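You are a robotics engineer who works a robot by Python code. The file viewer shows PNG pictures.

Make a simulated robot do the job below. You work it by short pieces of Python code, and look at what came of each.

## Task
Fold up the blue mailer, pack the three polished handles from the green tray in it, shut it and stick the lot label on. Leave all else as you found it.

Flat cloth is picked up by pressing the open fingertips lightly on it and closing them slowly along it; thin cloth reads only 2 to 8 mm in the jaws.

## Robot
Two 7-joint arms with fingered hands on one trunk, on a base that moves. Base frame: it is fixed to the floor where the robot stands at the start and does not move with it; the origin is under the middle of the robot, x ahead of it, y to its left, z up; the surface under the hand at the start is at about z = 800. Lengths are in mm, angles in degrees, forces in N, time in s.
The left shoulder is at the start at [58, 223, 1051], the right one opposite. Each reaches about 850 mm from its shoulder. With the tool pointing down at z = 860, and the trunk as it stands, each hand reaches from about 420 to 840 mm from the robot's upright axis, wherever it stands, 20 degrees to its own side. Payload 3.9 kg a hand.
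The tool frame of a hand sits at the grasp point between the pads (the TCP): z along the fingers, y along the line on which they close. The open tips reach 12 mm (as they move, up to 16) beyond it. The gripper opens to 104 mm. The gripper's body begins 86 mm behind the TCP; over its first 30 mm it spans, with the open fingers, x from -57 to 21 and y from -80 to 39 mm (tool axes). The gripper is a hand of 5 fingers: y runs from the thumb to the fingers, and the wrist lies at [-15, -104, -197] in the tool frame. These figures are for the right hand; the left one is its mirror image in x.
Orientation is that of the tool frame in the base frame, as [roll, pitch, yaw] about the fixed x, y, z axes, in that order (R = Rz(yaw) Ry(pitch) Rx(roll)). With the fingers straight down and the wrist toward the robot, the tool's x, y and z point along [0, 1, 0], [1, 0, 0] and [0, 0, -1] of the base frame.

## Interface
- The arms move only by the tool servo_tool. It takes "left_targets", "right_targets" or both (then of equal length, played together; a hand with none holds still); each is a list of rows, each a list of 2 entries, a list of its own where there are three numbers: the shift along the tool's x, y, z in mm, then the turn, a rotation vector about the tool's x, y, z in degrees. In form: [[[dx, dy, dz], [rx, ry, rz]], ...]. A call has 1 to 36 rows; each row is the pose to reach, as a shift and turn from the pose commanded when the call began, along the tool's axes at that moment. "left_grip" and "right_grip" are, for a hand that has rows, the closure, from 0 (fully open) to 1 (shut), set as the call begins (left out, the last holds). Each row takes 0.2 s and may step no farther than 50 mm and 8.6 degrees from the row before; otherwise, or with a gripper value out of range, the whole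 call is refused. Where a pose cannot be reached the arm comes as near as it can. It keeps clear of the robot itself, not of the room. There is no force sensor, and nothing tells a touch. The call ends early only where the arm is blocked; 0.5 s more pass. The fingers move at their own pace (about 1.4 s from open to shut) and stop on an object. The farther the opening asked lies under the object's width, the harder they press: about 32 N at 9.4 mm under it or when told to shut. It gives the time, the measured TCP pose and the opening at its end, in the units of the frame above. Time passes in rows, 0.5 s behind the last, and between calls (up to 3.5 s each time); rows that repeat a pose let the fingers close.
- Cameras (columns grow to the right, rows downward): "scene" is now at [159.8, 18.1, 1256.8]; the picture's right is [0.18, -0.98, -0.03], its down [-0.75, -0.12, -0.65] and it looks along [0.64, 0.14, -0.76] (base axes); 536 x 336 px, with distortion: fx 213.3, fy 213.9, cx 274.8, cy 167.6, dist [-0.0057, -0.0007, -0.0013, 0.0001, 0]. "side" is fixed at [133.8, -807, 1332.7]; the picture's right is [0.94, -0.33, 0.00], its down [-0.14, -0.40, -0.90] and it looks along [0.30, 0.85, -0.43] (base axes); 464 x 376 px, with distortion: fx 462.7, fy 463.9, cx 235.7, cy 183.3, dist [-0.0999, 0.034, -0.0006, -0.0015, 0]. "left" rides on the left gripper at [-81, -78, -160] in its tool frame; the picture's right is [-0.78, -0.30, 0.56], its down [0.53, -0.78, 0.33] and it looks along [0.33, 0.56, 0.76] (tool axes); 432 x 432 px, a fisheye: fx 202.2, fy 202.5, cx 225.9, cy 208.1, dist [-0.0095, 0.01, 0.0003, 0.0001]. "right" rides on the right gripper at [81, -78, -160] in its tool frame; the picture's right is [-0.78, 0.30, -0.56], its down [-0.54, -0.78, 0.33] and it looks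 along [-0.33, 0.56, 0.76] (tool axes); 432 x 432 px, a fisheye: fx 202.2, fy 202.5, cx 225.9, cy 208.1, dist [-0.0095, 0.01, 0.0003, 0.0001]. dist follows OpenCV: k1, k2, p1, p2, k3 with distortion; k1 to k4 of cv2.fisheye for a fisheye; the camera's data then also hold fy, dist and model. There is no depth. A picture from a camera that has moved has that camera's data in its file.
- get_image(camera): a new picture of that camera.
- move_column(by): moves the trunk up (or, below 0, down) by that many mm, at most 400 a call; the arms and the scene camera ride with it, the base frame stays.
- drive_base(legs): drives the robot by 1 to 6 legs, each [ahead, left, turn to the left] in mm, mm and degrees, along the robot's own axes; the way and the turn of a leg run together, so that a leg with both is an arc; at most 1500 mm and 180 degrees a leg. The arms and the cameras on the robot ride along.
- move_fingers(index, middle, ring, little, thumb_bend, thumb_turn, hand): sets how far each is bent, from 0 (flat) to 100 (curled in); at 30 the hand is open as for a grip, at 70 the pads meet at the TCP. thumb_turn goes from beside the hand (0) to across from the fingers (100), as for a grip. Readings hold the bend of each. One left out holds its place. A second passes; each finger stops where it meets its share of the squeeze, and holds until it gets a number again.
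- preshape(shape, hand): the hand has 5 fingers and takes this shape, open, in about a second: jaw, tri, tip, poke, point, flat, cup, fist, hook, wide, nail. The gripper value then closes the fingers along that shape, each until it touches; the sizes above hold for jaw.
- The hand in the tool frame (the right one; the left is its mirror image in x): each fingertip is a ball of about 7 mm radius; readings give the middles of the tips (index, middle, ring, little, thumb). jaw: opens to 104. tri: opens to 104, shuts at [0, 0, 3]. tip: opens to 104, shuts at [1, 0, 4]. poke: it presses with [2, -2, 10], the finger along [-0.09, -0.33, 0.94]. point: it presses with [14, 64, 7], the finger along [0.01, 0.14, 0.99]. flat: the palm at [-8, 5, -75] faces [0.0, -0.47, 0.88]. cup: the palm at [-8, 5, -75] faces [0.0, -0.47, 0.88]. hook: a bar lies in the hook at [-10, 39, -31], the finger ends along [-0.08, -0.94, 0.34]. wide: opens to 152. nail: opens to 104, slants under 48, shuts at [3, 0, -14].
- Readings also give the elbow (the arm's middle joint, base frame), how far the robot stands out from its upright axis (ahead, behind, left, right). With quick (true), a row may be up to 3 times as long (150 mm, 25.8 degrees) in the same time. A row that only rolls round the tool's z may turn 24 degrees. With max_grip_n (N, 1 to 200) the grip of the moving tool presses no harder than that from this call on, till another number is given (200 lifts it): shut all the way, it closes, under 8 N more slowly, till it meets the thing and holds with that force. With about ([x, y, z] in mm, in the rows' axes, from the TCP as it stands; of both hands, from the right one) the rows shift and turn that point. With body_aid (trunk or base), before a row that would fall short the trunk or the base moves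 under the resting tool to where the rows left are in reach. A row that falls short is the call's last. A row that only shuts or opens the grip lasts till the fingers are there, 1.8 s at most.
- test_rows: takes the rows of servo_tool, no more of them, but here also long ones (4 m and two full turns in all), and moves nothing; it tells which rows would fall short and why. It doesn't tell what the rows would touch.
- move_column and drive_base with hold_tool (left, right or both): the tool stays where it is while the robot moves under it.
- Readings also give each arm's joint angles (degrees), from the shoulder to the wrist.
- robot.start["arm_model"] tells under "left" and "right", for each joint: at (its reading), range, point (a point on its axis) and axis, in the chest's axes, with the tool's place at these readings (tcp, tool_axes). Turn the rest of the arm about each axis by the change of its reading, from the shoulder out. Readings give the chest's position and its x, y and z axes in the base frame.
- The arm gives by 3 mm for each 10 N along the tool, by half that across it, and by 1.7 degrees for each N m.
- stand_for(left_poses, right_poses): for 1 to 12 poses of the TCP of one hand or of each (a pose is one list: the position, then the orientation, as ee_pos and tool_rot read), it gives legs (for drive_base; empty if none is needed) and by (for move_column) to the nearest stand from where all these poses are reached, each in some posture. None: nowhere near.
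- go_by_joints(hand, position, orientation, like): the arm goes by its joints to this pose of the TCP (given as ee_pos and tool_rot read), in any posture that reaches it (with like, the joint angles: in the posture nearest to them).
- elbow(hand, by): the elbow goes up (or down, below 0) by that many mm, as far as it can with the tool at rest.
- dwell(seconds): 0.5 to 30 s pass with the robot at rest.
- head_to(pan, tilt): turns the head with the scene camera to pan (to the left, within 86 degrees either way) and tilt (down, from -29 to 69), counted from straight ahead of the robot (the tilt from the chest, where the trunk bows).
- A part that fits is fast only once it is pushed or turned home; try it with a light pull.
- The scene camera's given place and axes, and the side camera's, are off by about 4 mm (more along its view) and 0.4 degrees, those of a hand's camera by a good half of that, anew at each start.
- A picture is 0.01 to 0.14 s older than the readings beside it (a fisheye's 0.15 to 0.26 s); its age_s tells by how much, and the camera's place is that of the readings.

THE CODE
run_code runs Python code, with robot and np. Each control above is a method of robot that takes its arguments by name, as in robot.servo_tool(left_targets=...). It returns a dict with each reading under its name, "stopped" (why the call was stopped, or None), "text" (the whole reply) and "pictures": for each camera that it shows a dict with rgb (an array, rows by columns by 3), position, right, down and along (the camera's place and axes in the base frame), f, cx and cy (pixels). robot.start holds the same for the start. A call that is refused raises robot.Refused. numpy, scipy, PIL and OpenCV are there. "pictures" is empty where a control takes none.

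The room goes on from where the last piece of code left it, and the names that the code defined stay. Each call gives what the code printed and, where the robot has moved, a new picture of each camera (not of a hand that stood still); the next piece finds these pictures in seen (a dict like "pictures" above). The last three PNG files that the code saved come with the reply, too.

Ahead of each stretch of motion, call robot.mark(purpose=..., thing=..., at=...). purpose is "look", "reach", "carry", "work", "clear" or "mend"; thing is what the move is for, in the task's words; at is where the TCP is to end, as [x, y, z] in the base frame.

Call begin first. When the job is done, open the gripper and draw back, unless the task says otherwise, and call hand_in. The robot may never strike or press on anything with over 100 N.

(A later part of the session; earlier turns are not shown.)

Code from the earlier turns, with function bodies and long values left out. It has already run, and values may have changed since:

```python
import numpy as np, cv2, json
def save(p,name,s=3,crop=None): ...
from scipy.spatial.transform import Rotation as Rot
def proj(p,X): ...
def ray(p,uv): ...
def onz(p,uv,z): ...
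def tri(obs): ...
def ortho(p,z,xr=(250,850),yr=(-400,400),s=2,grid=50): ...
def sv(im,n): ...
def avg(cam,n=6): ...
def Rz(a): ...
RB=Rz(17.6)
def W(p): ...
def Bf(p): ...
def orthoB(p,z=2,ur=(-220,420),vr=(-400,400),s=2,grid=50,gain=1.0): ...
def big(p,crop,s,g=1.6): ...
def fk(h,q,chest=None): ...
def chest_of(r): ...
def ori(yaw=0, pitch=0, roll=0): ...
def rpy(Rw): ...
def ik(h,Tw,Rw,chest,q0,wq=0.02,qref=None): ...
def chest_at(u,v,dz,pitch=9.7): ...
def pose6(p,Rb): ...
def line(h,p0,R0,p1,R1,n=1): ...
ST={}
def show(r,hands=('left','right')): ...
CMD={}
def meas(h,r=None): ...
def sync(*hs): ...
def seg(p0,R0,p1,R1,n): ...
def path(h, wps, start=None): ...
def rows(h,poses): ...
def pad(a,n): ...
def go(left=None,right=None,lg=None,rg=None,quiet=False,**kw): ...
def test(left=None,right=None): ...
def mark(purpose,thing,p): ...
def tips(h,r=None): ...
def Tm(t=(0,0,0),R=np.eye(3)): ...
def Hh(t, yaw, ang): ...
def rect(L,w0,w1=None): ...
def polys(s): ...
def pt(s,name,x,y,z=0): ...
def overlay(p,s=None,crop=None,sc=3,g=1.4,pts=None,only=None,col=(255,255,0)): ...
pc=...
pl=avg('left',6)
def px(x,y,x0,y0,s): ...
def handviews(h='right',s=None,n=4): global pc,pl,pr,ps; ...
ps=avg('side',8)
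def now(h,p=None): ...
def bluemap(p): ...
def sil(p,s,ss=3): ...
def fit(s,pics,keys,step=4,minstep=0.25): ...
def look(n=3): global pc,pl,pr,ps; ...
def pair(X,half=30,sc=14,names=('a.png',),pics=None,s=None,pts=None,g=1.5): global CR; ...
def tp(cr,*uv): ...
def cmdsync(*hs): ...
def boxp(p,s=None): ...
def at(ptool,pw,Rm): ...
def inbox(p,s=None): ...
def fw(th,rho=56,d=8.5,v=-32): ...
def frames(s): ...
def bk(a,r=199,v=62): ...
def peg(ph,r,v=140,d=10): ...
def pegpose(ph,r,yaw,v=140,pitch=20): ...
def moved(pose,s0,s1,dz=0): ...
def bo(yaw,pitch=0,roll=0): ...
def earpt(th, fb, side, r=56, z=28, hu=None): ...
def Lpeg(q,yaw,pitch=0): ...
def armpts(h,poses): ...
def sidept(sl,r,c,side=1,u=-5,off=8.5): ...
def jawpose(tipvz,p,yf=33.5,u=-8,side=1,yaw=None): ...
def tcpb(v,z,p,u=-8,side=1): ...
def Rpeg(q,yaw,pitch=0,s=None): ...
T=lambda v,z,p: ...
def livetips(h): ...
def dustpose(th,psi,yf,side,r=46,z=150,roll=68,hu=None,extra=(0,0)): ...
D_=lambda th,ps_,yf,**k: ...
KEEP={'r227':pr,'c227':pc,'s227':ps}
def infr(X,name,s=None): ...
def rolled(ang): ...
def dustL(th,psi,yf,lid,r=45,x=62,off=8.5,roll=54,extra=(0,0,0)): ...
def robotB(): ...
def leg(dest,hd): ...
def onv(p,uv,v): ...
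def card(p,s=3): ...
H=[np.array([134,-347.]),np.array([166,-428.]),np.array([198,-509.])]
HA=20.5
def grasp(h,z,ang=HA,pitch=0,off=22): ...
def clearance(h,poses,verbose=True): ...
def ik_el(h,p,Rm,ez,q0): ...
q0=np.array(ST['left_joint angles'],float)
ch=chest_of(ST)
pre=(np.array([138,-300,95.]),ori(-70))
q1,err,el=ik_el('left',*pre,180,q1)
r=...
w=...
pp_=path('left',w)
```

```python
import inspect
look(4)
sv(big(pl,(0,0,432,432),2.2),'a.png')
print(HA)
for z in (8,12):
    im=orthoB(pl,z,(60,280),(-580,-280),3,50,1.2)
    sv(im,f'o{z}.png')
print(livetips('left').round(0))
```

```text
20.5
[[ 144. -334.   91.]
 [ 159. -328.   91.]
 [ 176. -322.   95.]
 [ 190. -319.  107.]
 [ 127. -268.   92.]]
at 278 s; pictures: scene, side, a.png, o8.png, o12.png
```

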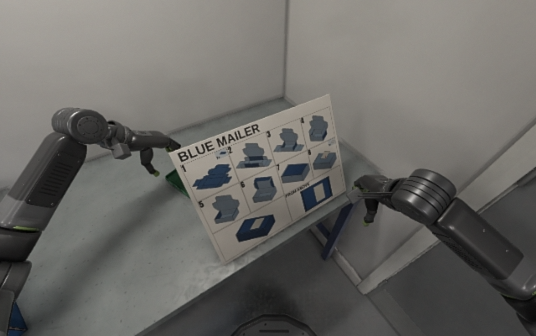

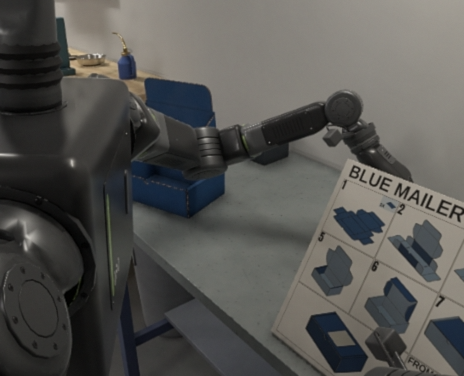

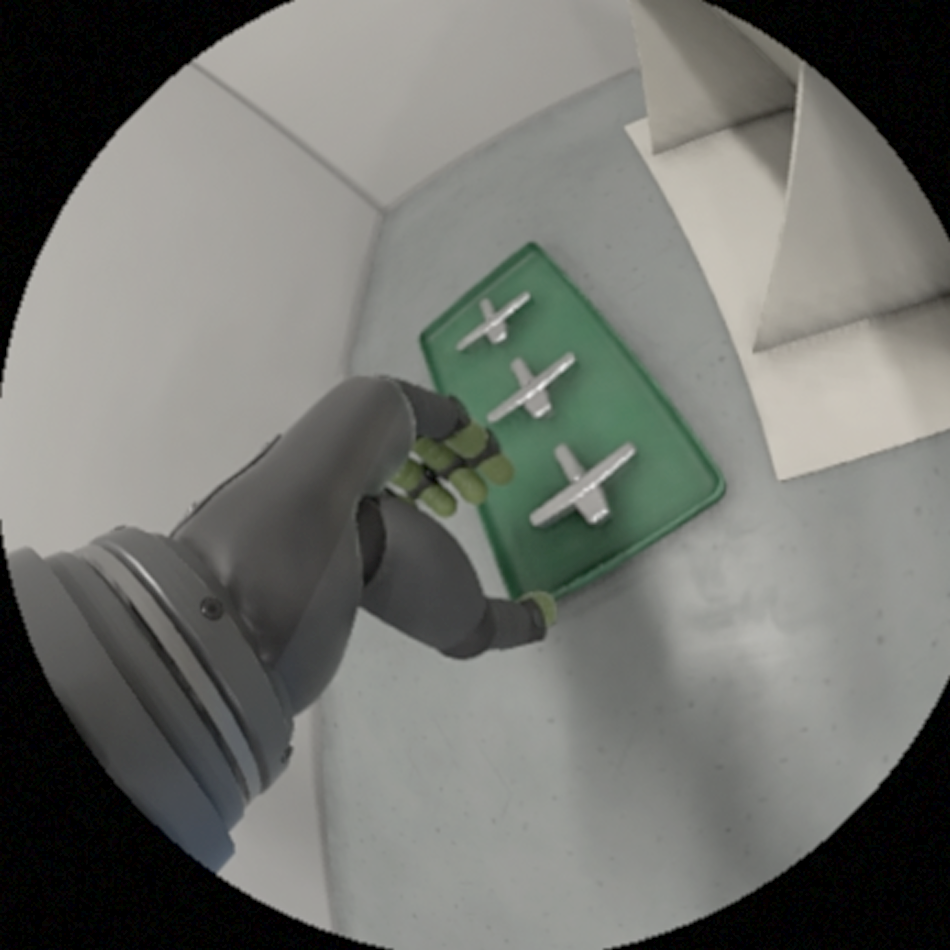

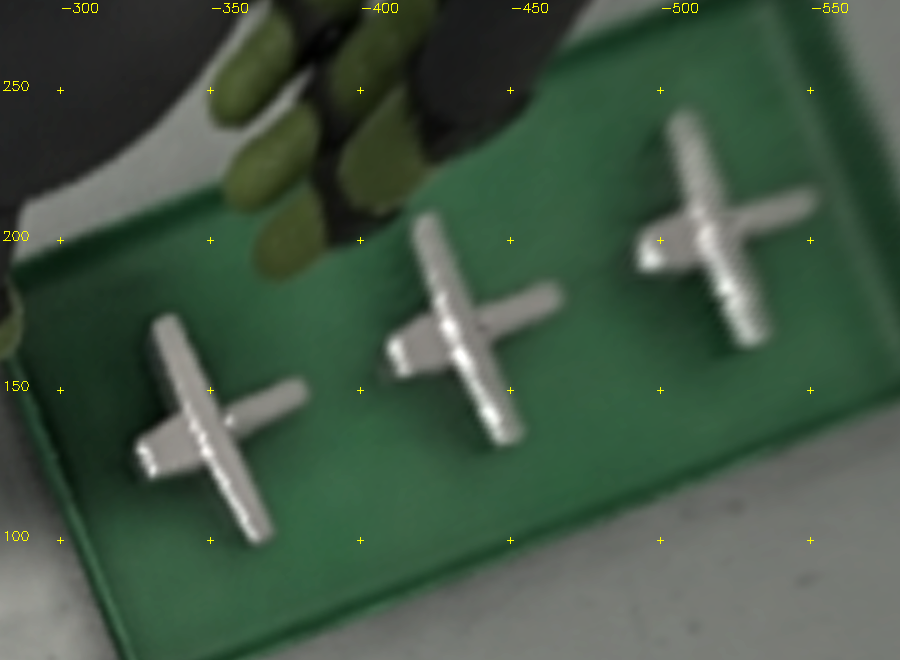

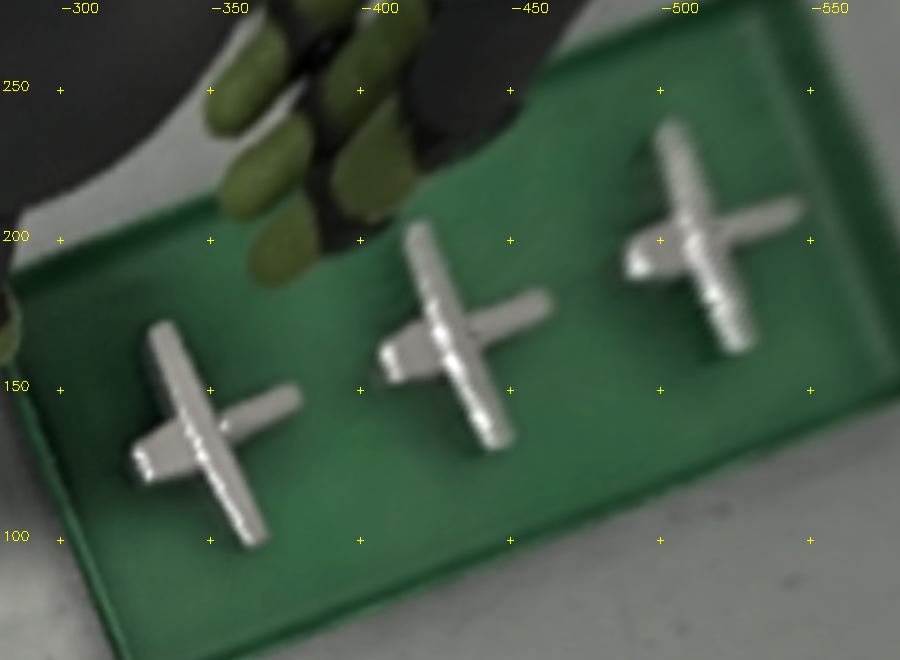

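```python
H=[np.array([135.,-347.5]),np.array([169.,-430.]),np.array([202.,-513.])]; HAs=[22.5,20.5,17.5]
p,Rm=grasp(H[0],38,HAs[0]); mark('reach','polished handle 1',np.r_[p[:2],15])
L=path('left',[(np.r_[p[:2]+[-3,8],62],Rm,25),(p,Rm,12)])
r=go(left=L,lg=0.66)
look(4); KEEP['l280']=pl
sv(big(pl,(150,130,370,330),4.5),'a.png')
for z in (8,12):
    im=orthoB(pl,z,(80,220),(-420,-280),5,20,1.2)
    sv(im,f'o{z}.png')
print(livetips('left').round(1))
```

```text
{'stopped': None, 'clock': 279.1, 'robot x, y, heading': [77.2, -344.5, -14.3], 'chest position': [65.3, -340.3, 1140.4], 'head pan, tilt': [0.0, 44.0]}
left B [ 154.8 -339.3   36.8] z [ 0. -0. -1.] y [ 0.38 -0.93  0.  ] gap 34.9 jaw q [ 43  42 -26  86  63 -72 -19] elbow [-73 -26 156]
   left meas-cmd [-0.6 -0.2 -1.2] rot [-0.  -0.  -0.2]
[[ 159.6 -363.3   34. ]
 [ 175.  -357.7   34. ]
 [ 190.8 -351.1   38. ]
 [ 205.  -349.3   50. ]
 [ 146.3 -316.    35. ]]
at 279 s; pictures: scene, left, side, a.png, o8.png, o12.png
```

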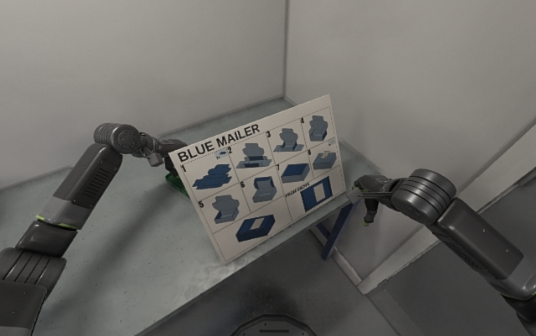

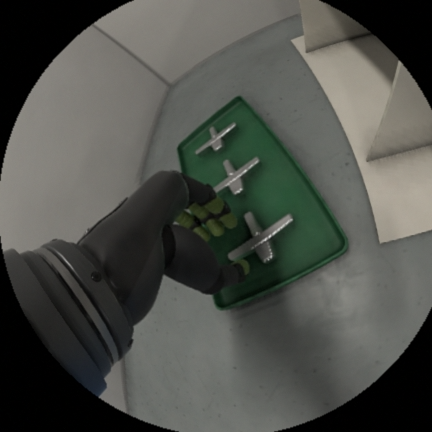

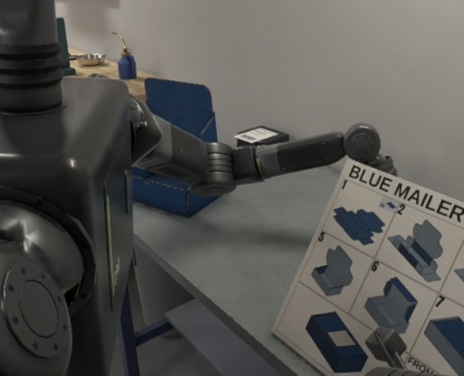

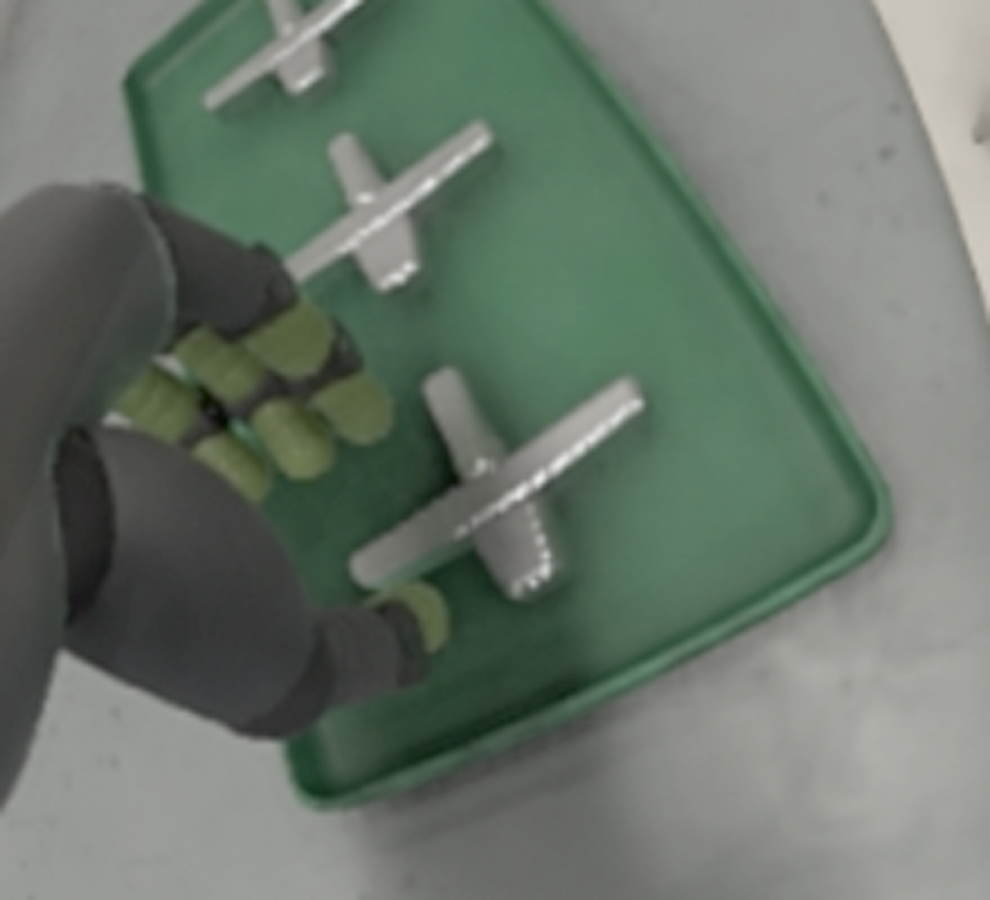

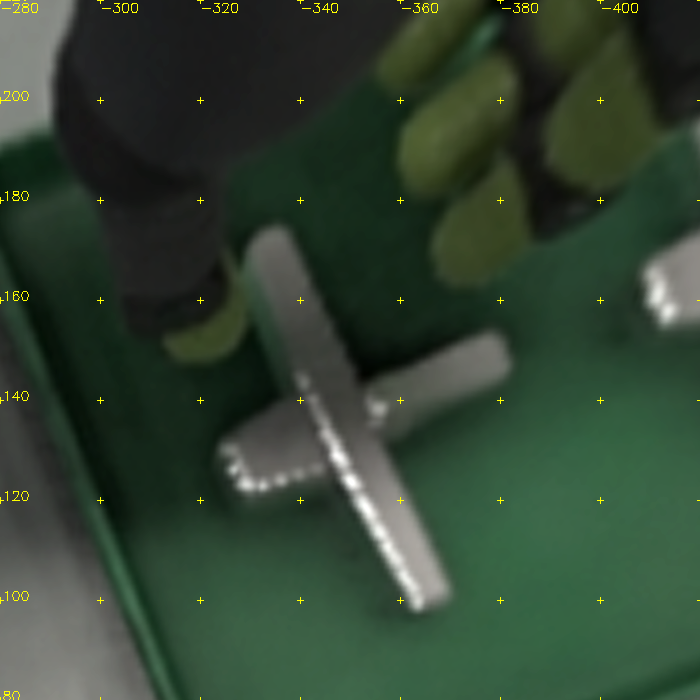

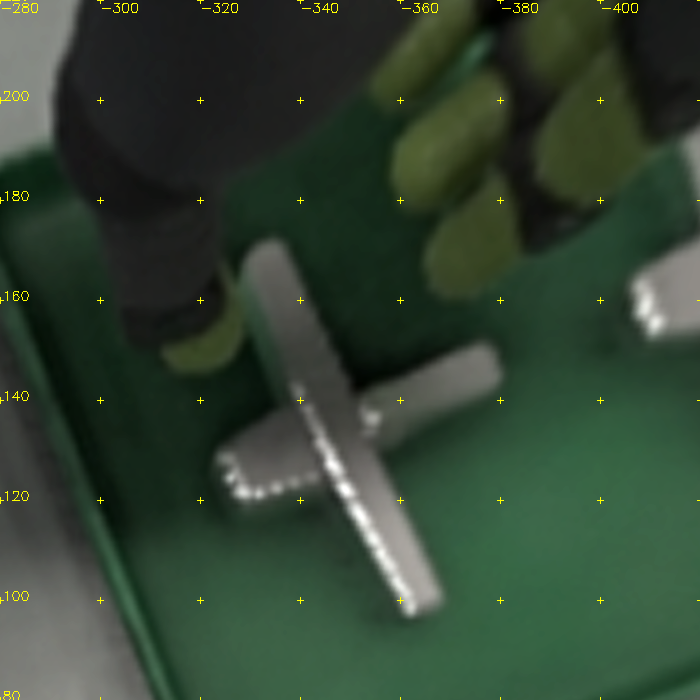

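```python
H[0]=np.array([136.,-348.7])
p,Rm=grasp(H[0],15,23)
r=go(left=path('left',[(p,Rm,9)]))
r=go(left=[CMD['left']],lg=1.0,max_grip_n=20)
print(livetips('left').round(1))
look(3)
sv(big(pl,(150,130,370,330),4.5),'a.png')
```

```text
{'stopped': None, 'clock': 280.1, 'robot x, y, heading': [77.2, -344.5, -14.3], 'chest position': [64.7, -340.4, 1140.5], 'head pan, tilt': [0.0, 44.0]}
left B [ 157.8 -342.2   16. ] z [ 0. -0. -1.] y [ 0.38 -0.92  0.  ] gap 35.5 jaw q [ 42  41 -27  84  62 -69 -20] elbow [-79 -27 150]
   left meas-cmd [ 1.6 -2.1  1. ] rot [-0.2 -0.1 -0.4]
{'stopped': None, 'clock': 280.8, 'robot x, y, heading': [77.2, -344.5, -14.3], 'chest position': [64.8, -341.5, 1141.2], 'head pan, tilt': [0.0, 44.0]}
left B [ 157.9 -342.    16.2] z [ 0.  0. -1.] y [ 0.39 -0.92  0.  ] gap 23.7 jaw q [ 42  41 -27  84  62 -70 -20] elbow [-78 -29 151]
   left meas-cmd [ 1.6 -1.9  1.2] rot [ 0.1 -0.3 -0.2]
[[ 158.  -358.6   11. ]
 [ 173.  -350.7   11. ]
 [ 188.5 -345.1   15. ]
 [ 204.3 -344.9   27. ]
 [ 148.2 -319.8   12. ]]
at 281 s; pictures: scene, left, side, a.png
```

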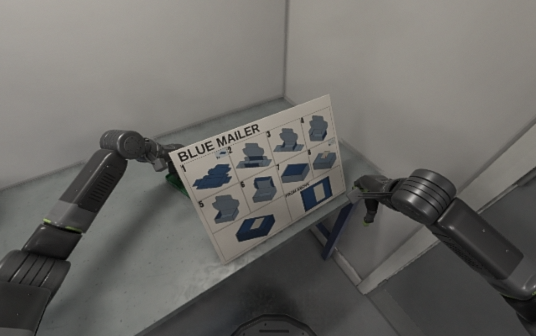

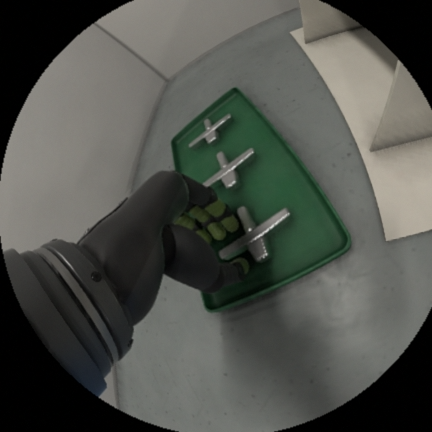

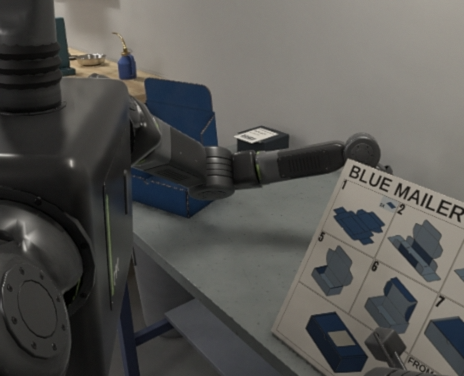

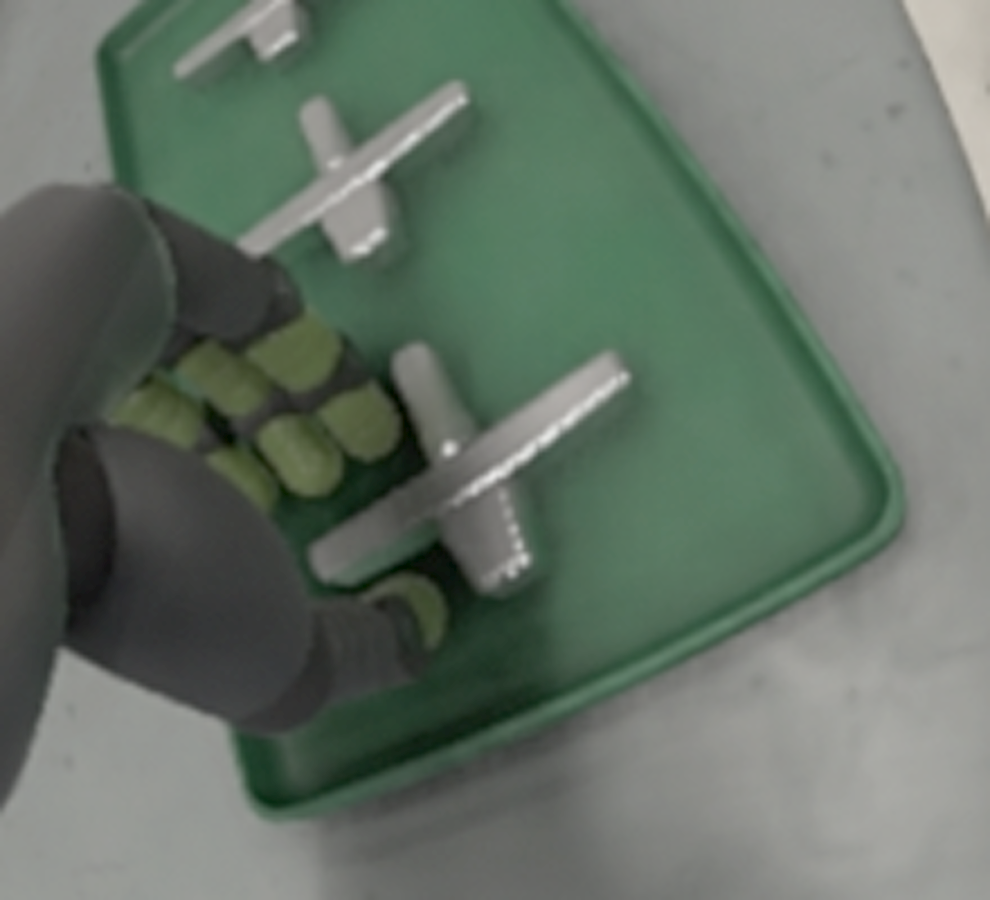

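```python
p,Rm=CMD['left']; p=p+[0,0,2.6]
r=go(left=[(p,Rm)]*3)
print(livetips('left').round(1))
look(3)
sv(big(pl,(150,130,370,330),4.5),'a.png')
```

```text
{'stopped': None, 'clock': 281.9, 'robot x, y, heading': [77.2, -344.5, -14.3], 'chest position': [65.8, -340.5, 1141.6], 'head pan, tilt': [0.0, 44.0]}
left B [ 157.1 -340.8   16.8] z [ 0. -0. -1.] y [ 0.39 -0.92  0.  ] gap 4.3 jaw q [ 42  41 -27  84  62 -70 -20] elbow [-79 -29 148]
   left meas-cmd [ 0.9 -0.7 -0.8] rot [-0.1 -0.1 -0.3]
[[ 154.4 -350.1   13. ]
 [ 170.1 -343.5   13. ]
 [ 183.5 -331.    16. ]
 [ 197.1 -327.9   29. ]
 [ 151.5 -329.2   14. ]]
at 282 s; pictures: scene, left, side, a.png
```

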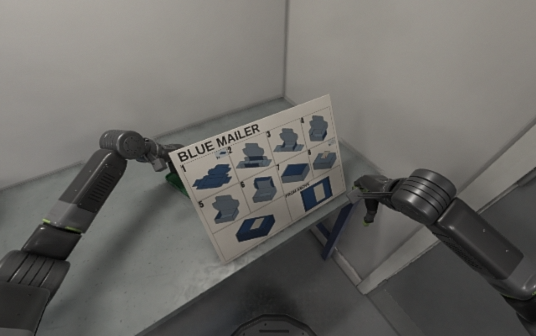

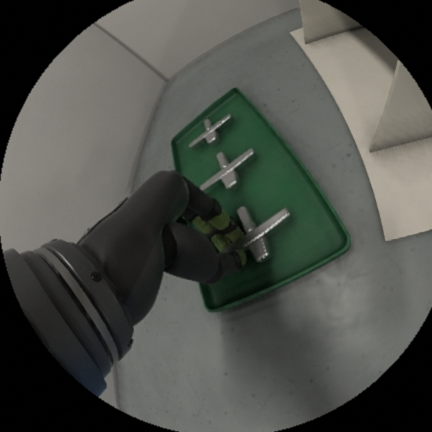

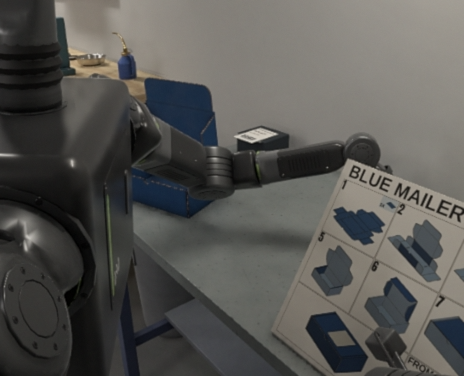

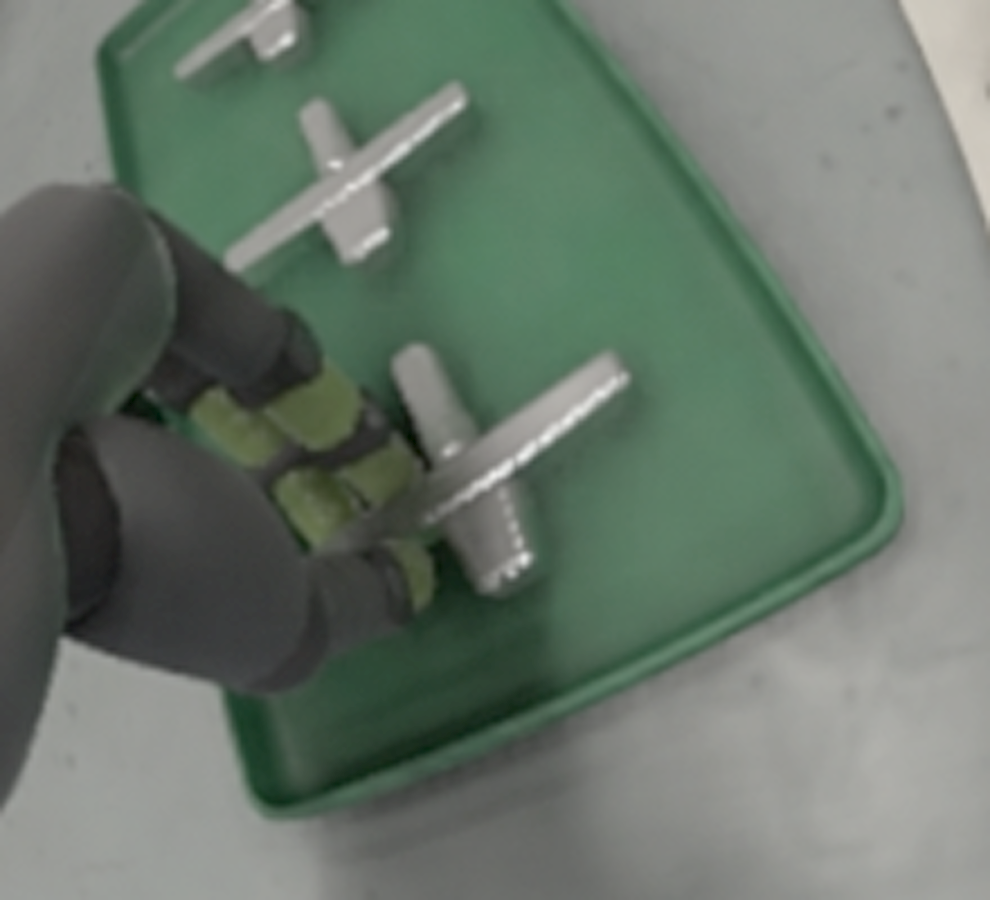

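```python
p,Rm=CMD['left']; mark('carry','polished handle 1',boxp([28,0,16]))
r=go(left=path('left',[(p+[0,0,8],None,4),(p+[-3,6,32],None,10)]))
print(livetips('left').round(1))
look(3); KEEP['l283']=pl
sv(big(pl,(150,130,370,330),4.5),'a.png')
```

```text
{'stopped': None, 'clock': 283.4, 'robot x, y, heading': [77.2, -344.5, -14.3], 'chest position': [65.9, -340.5, 1141.6], 'head pan, tilt': [0.0, 44.0]}
left B [ 153.7 -335.8   50.8] z [ 0. -0. -1.] y [ 0.39 -0.92  0.  ] gap 1.8 jaw q [ 44  43 -26  88  63 -74 -17] elbow [-71 -23 162]
   left meas-cmd [ 0.4 -1.7  1.2] rot [-0.  -0.2 -0.2]
[[ 149.9 -344.4   44. ]
 [ 165.6 -337.9   45. ]
 [ 179.3 -324.4   48. ]
 [ 193.2 -320.4   61. ]
 [ 148.9 -324.2   46. ]]
at 283 s; pictures: scene, left, side, a.png
```

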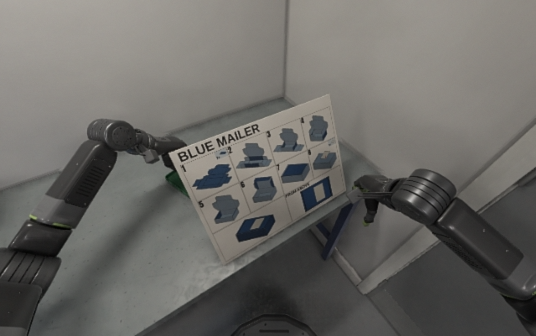

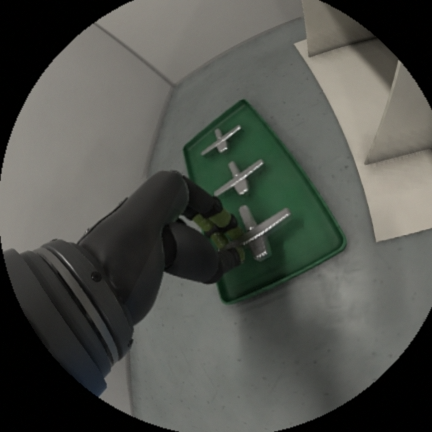

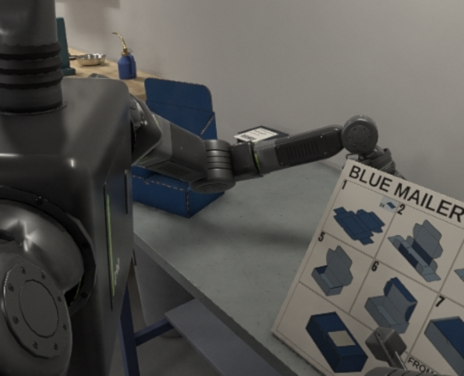

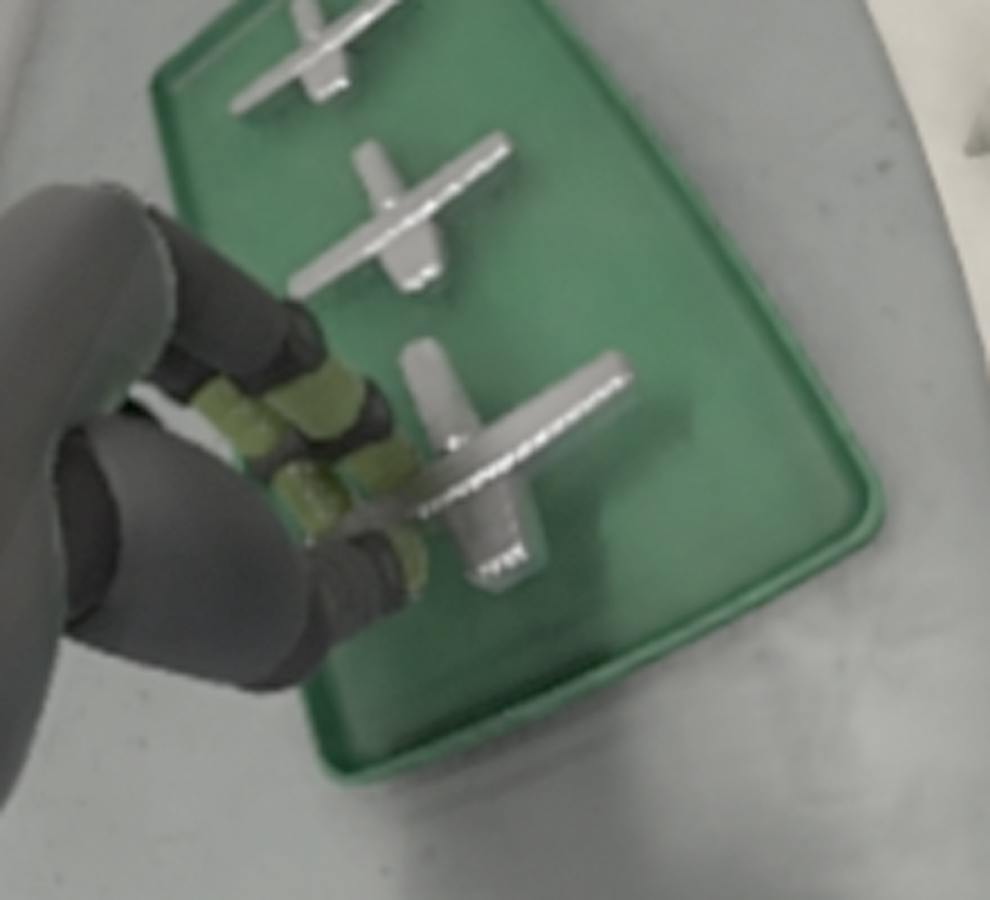

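```python
L=path('left',[((135,-300,85),ori(-64),25),((100,-220,110),ori(-58),35),((-20,-30,120),ori(-35),38),(boxp([-60,-65,120]),bo(-28),30)])
print(len(L)); test(left=L); clearance('left',L)
L2=path('left',[(boxp([-5,-5,108]),bo(-15),25),(boxp([10,0,60]),bo(-15),20),(boxp([28,0,18]),bo(-15),20)],start=L[-1])
test(left=L+L2); clearance('left',L[::2]+L2)
```

```text
18
every row is in reach
left fingertips at the last pose, as now bent (base frame): [[331.0, 162.0, 915.0], [327.0, 179.0, 916.0], [317.0, 196.0, 919.0], [317.0, 210.0, 932.0], [311.0, 166.0, 917.0]]
[ 147. -323.   61.] [ 42  45 -24  91  64 -74 -15] err 0.0 elbow [-77.  -9. 166.] arm-card 172.0 cam-card 87.0 arm-lid 130.0 cam-lid 396.0
[ 141. -311.   73.] [ 41  47 -23  94  65 -75 -13] err 0.0 elbow [-80.   3. 170.] arm-card 168.0 cam-card 82.0 arm-lid 120.0 cam-lid 387.0
[ 135. -300.   85.] [ 40  49 -21  97  66 -76 -11] err 0.0 elbow [-83.  15. 175.] arm-card 165.0 cam-card 81.0 arm-lid 111.0 cam-lid 378.0
[ 123. -273.   93.] [ 35  54 -18 102  68 -76  -8] err 0.0 elbow [-94.  43. 182.] arm-card 166.0 cam-card 92.0 arm-lid 99.0 cam-lid 356.0
[ 112. -247.  102.] [ 30  59 -13 106  70 -75  -5] err 0.0 elbow [-108.   71.  193.] arm-card 170.0 cam-card 109.0 arm-lid 94.0 cam-lid 335.0
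[ 100. -220.  110.] [ 22  64  -6 110  73 -74  -3] err 0.0 elbow [-124.   98.  207.] arm-card 177.0 cam-card 129.0 arm-lid 98.0 cam-lid 314.0
[  80. -188.  112.] [  7  64   9 116  72 -75  -1] err 0.0 elbow [-153.  121.  203.] arm-card 189.0 cam-card 153.0 arm-lid 108.0 cam-lid 292.0
[  60. -157.  113.] [ -4  60  24 121  70 -80  -1] err 0.0 elbow [-186.  130.  181.] arm-card 208.0 cam-card 179.0 arm-lid 119.0 cam-lid 271.0
[  40. -125.  115.] [-12  54  36 126  69 -85  -1] err 0.0 elbow [-219.  133.  160.] arm-card 230.0 cam-card 207.0 arm-lid 130.0 cam-lid 253.0
[ 20. -93. 117.] [-17  49  46 129  69 -89  -3] err 0.0 elbow [-251.  133.  144.] arm-card 256.0 cam-card 235.0 arm-lid 140.0 cam-lid 238.0
[  0. -62. 118.] [-22  43  55 132  70 -92  -4] err 0.0 elbow [-283.  132.  131.] arm-card 283.0 cam-card 263.0 arm-lid 147.0 cam-lid 225.0
[-20. -30. 120.] [-25  39  63 134  71 -95  -7] err 0.0 elbow [-312.  128.  122.] arm-card 313.0 cam-card 292.0 arm-lid 127.0 cam-lid 216.0
[-31.  -4. 120.] [-27  35  69 134  71 -97  -7] err 0.0 elbow [-332.  124.  116.] arm-card 336.0 cam-card 311.0 arm-lid 109.0 cam-lid 210.0
[-42.  21. 120.] [-29  32  74 134  70 -98  -8] err 0.0 elbow [-350.  120.  113.] arm-card 360.0 cam-card 329.0 arm-lid 95.0 cam-lid 204.0
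[-53.  47. 120.] [-30  30  78 133  70 -98  -9] err 0.0 elbow [-366.  116.  110.] arm-card 373.0 cam-card 348.0 arm-lid 88.0 cam-lid 199.0
[-64.  73. 120.] [-31  28  83 132  70 -99  -9] err 0.0 elbow [-380.  112.  109.] arm-card 373.0 cam-card 366.0 arm-lid 88.0 cam-lid 196.0
[-75.  98. 120.] [-32  26  87 131  69 -99 -10] err 0.0 elbow [-392.  109.  108.] arm-card 373.0 cam-card 385.0 arm-lid 96.0 cam-lid 193.0
[-87. 124. 120.] [-33  24  90 129  69 -99 -10] err 0.0 elbow [-403.  106.  108.] arm-card 373.0 cam-card 404.0 arm-lid 109.0 cam-lid 192.0
every row is in reach
left fingertips at the last pose, as now bent (base frame): [[360.0, 269.0, 813.0], [353.0, 286.0, 814.0], [340.0, 300.0, 817.0], [336.0, 313.0, 830.0], [340.0, 269.0, 815.0]]
[ 147. -323.   61.] [ 42  45 -24  91  64 -74 -15] err 0.0 elbow [-77.  -9. 166.] arm-card 172.0 cam-card 87.0 arm-lid 130.0 cam-lid 396.0
[ 135. -300.   85.] [ 40  49 -21  97  66 -76 -11] err 0.0 elbow [-83.  15. 175.] arm-card 165.0 cam-card 81.0 arm-lid 111.0 cam-lid 378.0
[ 112. -247.  102.] [ 30  59 -13 106  70 -75  -6] err 0.0 elbow [-108.   70.  192.] arm-card 170.0 cam-card 109.0 arm-lid 94.0 cam-lid 335.0
[  80. -188.  112.] [  8  61  10 116  70 -78  -2] err 0.0 elbow [-154.  112.  187.] arm-card 189.0 cam-card 153.0 arm-lid 107.0 cam-lid 292.0
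[  40. -125.  115.] [ -9  51  36 126  68 -88  -3] err 0.0 elbow [-217.  121.  146.] arm-card 230.0 cam-card 207.0 arm-lid 129.0 cam-lid 253.0
[  0. -62. 118.] [-18  42  54 132  68 -95  -6] err 0.0 elbow [-278.  120.  119.] arm-card 283.0 cam-card 263.0 arm-lid 147.0 cam-lid 225.0
[-31.  -4. 120.] [ -24   34   68  134   69 -100   -8] err 0.0 elbow [-324.  114.  106.] arm-card 336.0 cam-card 311.0 arm-lid 109.0 cam-lid 210.0
[-53.  47. 120.] [ -27   29   78  133   69 -101  -10] err 0.0 elbow [-357.  107.  100.] arm-card 373.0 cam-card 348.0 arm-lid 88.0 cam-lid 199.0
[-75.  98. 120.] [ -29   25   87  131   68 -102  -11] err 0.0 elbow [-382.  101.   99.] arm-card 373.0 cam-card 385.0 arm-lid 96.0 cam-lid 193.0
[-79. 143. 117.] [ -30   25   90  126   65 -101  -11] err 0.0 elbow [-388.  102.  101.] arm-card 373.0 cam-card 413.0 arm-lid 106.0 cam-lid 177.0
[-71. 162. 114.] [ -30   26   90  123   62 -100  -11] err 0.0 elbow [-384.  106.  103.] arm-card 373.0 cam-card 423.0 arm-lid 107.0 cam-lid 164.0
[-64. 181. 111.] [-30  27  90 120  60 -98 -11] err 0.0 elbow [-379.  109.  106.] arm-card 373.0 cam-card 434.0 arm-lid 103.0 cam-lid 150.0
[-56. 200. 108.] [-30  28  90 117  58 -97 -10] err 0.0 elbow [-373.  113.  108.] arm-card 373.0 cam-card 446.0 arm-lid 91.0 cam-lid 139.0
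[-52. 203.  92.] [-29  27  88 115  56 -94 -12] err 0.0 elbow [-375.  108.  103.] arm-card 373.0 cam-card 447.0 arm-lid 89.0 cam-lid 126.0
[-48. 206.  76.] [-29  26  86 114  55 -92 -13] err 0.0 elbow [-377.  102.   99.] arm-card 373.0 cam-card 449.0 arm-lid 90.0 cam-lid 115.0
[-44. 210.  60.] [-28  25  85 112  54 -90 -15] err 0.0 elbow [-378.   98.   95.] arm-card 373.0 cam-card 451.0 arm-lid 95.0 cam-lid 105.0
[-39. 212.  46.] [-27  25  83 110  53 -87 -16] err 0.0 elbow [-376.   94.   91.] arm-card 373.0 cam-card 451.0 arm-lid 96.0 cam-lid 96.0
[-33. 214.  32.] [-26  25  81 108  52 -85 -17] err 0.0 elbow [-374.   91.   88.] arm-card 373.0 cam-card 453.0 arm-lid 93.0 cam-lid 88.0
[-27. 216.  18.] [-26  24  80 106  51 -83 -18] err 0.0 elbow [-372.   87.   85.] arm-card 373.0 cam-card 454.0 arm-lid 91.0 cam-lid 83.0
at 283 s; pictures: scene, side
```

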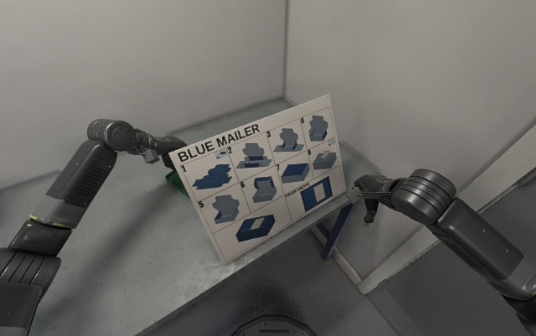

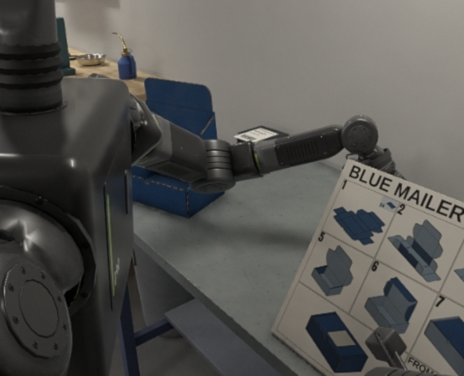

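```python
r=go(left=L[:7])
look(2)
sv(big(ps,(100,60,400,260),3.2),'a.png')
clearance('left',L[7:])
```

```text
{'stopped': None, 'clock': 285.3, 'robot x, y, heading': [77.2, -344.5, -14.3], 'chest position': [65.8, -340.1, 1140.3], 'head pan, tilt': [0.0, 44.0]}
left B [  81.  -189.9  113.9] z [-0.  0. -1.] y [ 0.58 -0.81 -0.  ] gap 1.3 jaw q [  7  67   8 117  74 -72   1] elbow [-149  125  216]
   left meas-cmd [ 1.  -1.5  2.2] rot [ 0.   0.1 -0.1]
[  60. -157.  113.] [ -6  61  24 121  71 -78   0] err 0.0 elbow [-185.  135.  188.] arm-card 208.0 cam-card 179.0 arm-lid 119.0 cam-lid 271.0
[  40. -125.  115.] [-13  55  36 126  70 -83  -1] err 0.0 elbow [-219.  138.  165.] arm-card 230.0 cam-card 207.0 arm-lid 130.0 cam-lid 253.0
[ 20. -93. 117.] [-19  50  46 129  70 -88  -2] err 0.0 elbow [-251.  138.  147.] arm-card 256.0 cam-card 235.0 arm-lid 140.0 cam-lid 238.0
[  0. -62. 118.] [-23  44  55 132  70 -91  -4] err 0.0 elbow [-283.  136.  134.] arm-card 283.0 cam-card 263.0 arm-lid 147.0 cam-lid 225.0
[-20. -30. 120.] [-26  39  64 134  71 -94  -6] err 0.0 elbow [-313.  132.  124.] arm-card 313.0 cam-card 292.0 arm-lid 127.0 cam-lid 216.0
[-31.  -4. 120.] [-28  36  69 134  71 -96  -7] err 0.0 elbow [-333.  128.  119.] arm-card 336.0 cam-card 311.0 arm-lid 109.0 cam-lid 210.0
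[-42.  21. 120.] [-30  33  74 134  71 -97  -7] err 0.0 elbow [-351.  124.  115.] arm-card 360.0 cam-card 329.0 arm-lid 95.0 cam-lid 204.0
[-53.  47. 120.] [-31  30  78 133  71 -98  -8] err 0.0 elbow [-367.  119.  112.] arm-card 372.0 cam-card 348.0 arm-lid 88.0 cam-lid 199.0
[-64.  73. 120.] [-32  28  83 133  70 -98  -9] err 0.0 elbow [-382.  115.  110.] arm-card 372.0 cam-card 366.0 arm-lid 88.0 cam-lid 196.0
[-75.  98. 120.] [-33  26  87 131  70 -99  -9] err 0.0 elbow [-394.  112.  110.] arm-card 372.0 cam-card 385.0 arm-lid 96.0 cam-lid 193.0
[-87. 124. 120.] [-34  24  90 130  69 -99 -10] err 0.0 elbow [-405.  109.  110.] arm-card 372.0 cam-card 404.0 arm-lid 109.0 cam-lid 192.0
at 285 s; pictures: scene, left, side, a.png
```

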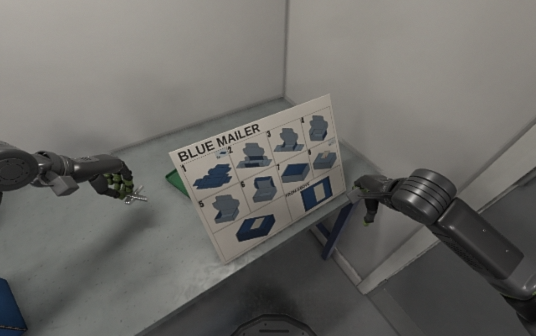

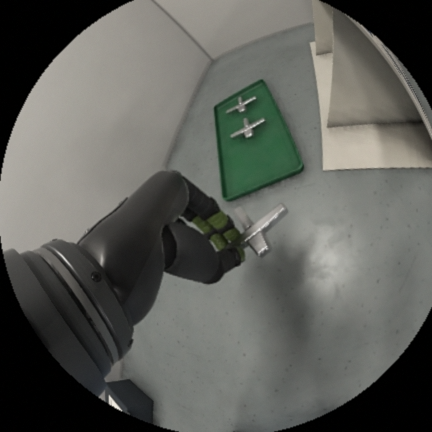

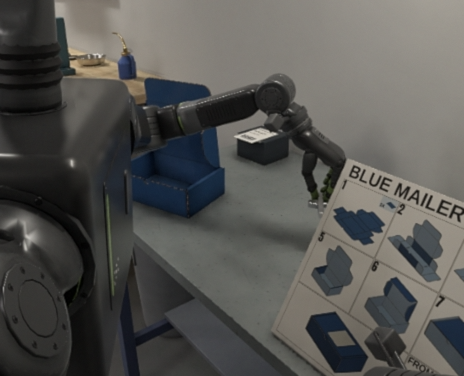

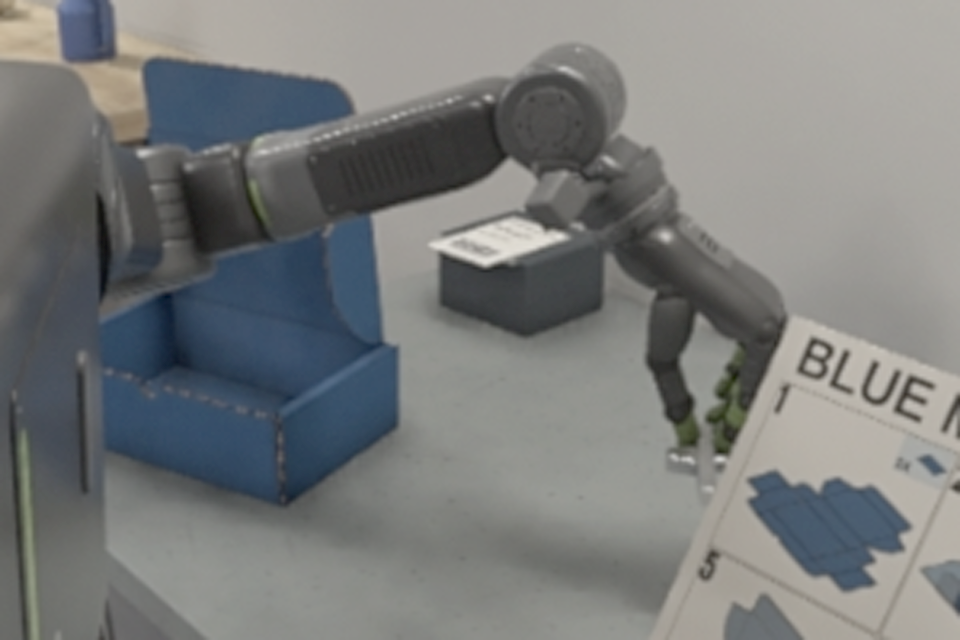

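```python
look(4)
a=big(KEEP['l283'],(190,170,310,290),6); b=big(pl,(190,170,310,290),6)
sv(np.hstack([a,b]),'a.png')
sv(big(pc,(90,150,170,220),10),'b.png')
sv(big(ps,(290,160,350,230),10),'c.png')
print(livetips('left').round(1))
```

```text
[[  82.3 -197.1  107. ]
 [  92.9 -186.8  108. ]
 [ 103.7 -172.4  111. ]
 [ 116.3 -165.9  124. ]
 [  72.2 -179.2  109. ]]
at 285 s; pictures: scene, side, a.png, b.png, c.png
```

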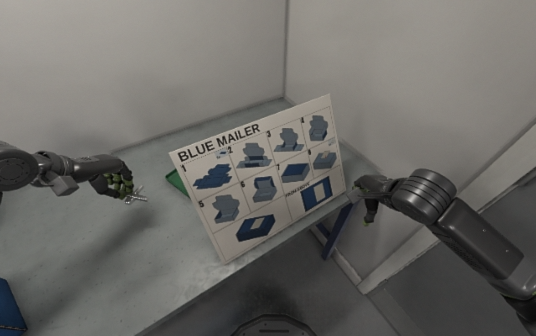

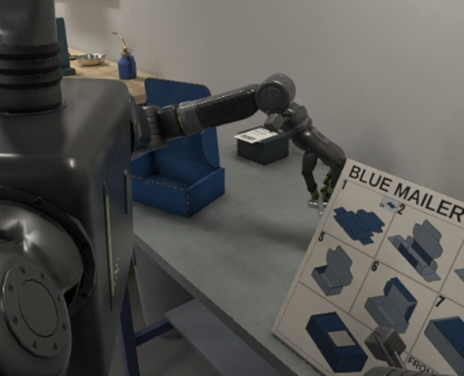

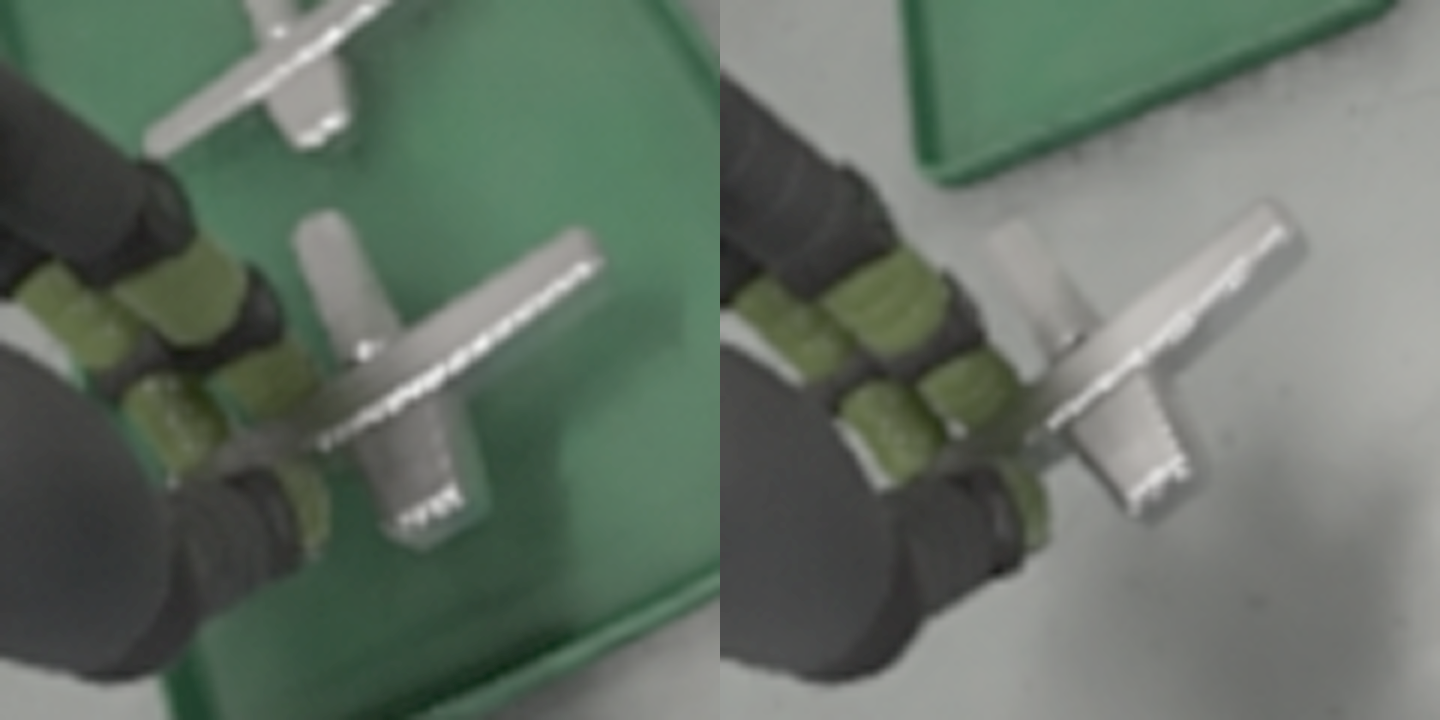

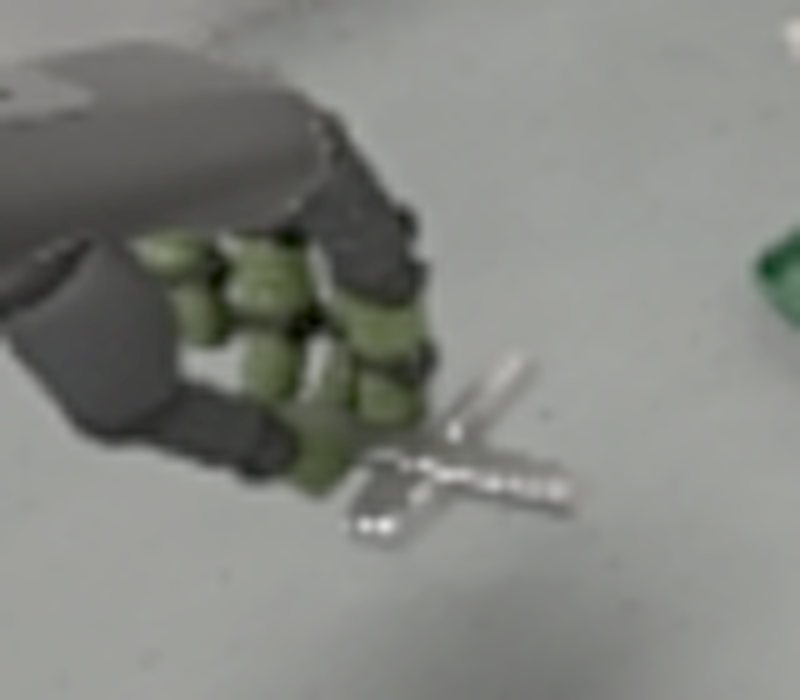

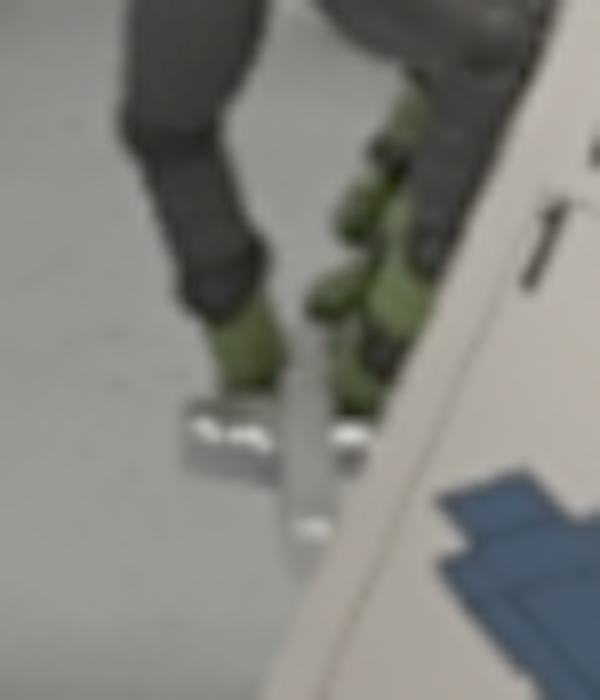

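```python
L3=path('left',[((-20,-30,122),ori(-35),40),(boxp([-60,-65,122]),bo(-28),36),(boxp([-10,-8,110]),bo(-15,3),28),(boxp([8,0,65]),bo(-15,4),22),(boxp([18,0,40]),bo(-15,4),14)])
print(len(L3)); test(left=L3)
r=go(left=L3)
look(3); KEEP['l290']=pl
sv(big(pl,(0,0,432,432),2.2),'a.png')
sv(big(ps,(100,40,300,240),4.5),'b.png')
print(np.array([inbox(t) for t in livetips('left')]).round(1))
```

```text
18
every row is in reach
left fingertips at the last pose, as now bent (base frame): [[351.0, 267.0, 835.0], [344.0, 280.0, 836.0], [332.0, 294.0, 839.0], [327.0, 307.0, 852.0], [332.0, 262.0, 836.0]]
{'stopped': None, 'clock': 290.2, 'robot x, y, heading': [77.2, -344.5, -14.3], 'chest position': [63.3, -341.0, 1140.3], 'head pan, tilt': [0.0, 44.0]}
left B [-37.3 210.9  39.8] z [ 0.07  0.   -1.  ] y [0.99 0.1  0.07] gap 1.2 jaw q [-30  22  82 111  56 -81 -16] elbow [-396   93   93]
   left meas-cmd [-0.6 -1.5 -0.2] rot [-0.1  0.2 -0. ]
[[ 24.1 -10.4  36. ]
 [ 27.6   8.6  36. ]
 [ 26.8  27.   39. ]
 [ 31.   40.3  52. ]
 [  6.5  -0.3  36. ]]
at 290 s; pictures: scene, left, side, a.png, b.png
```

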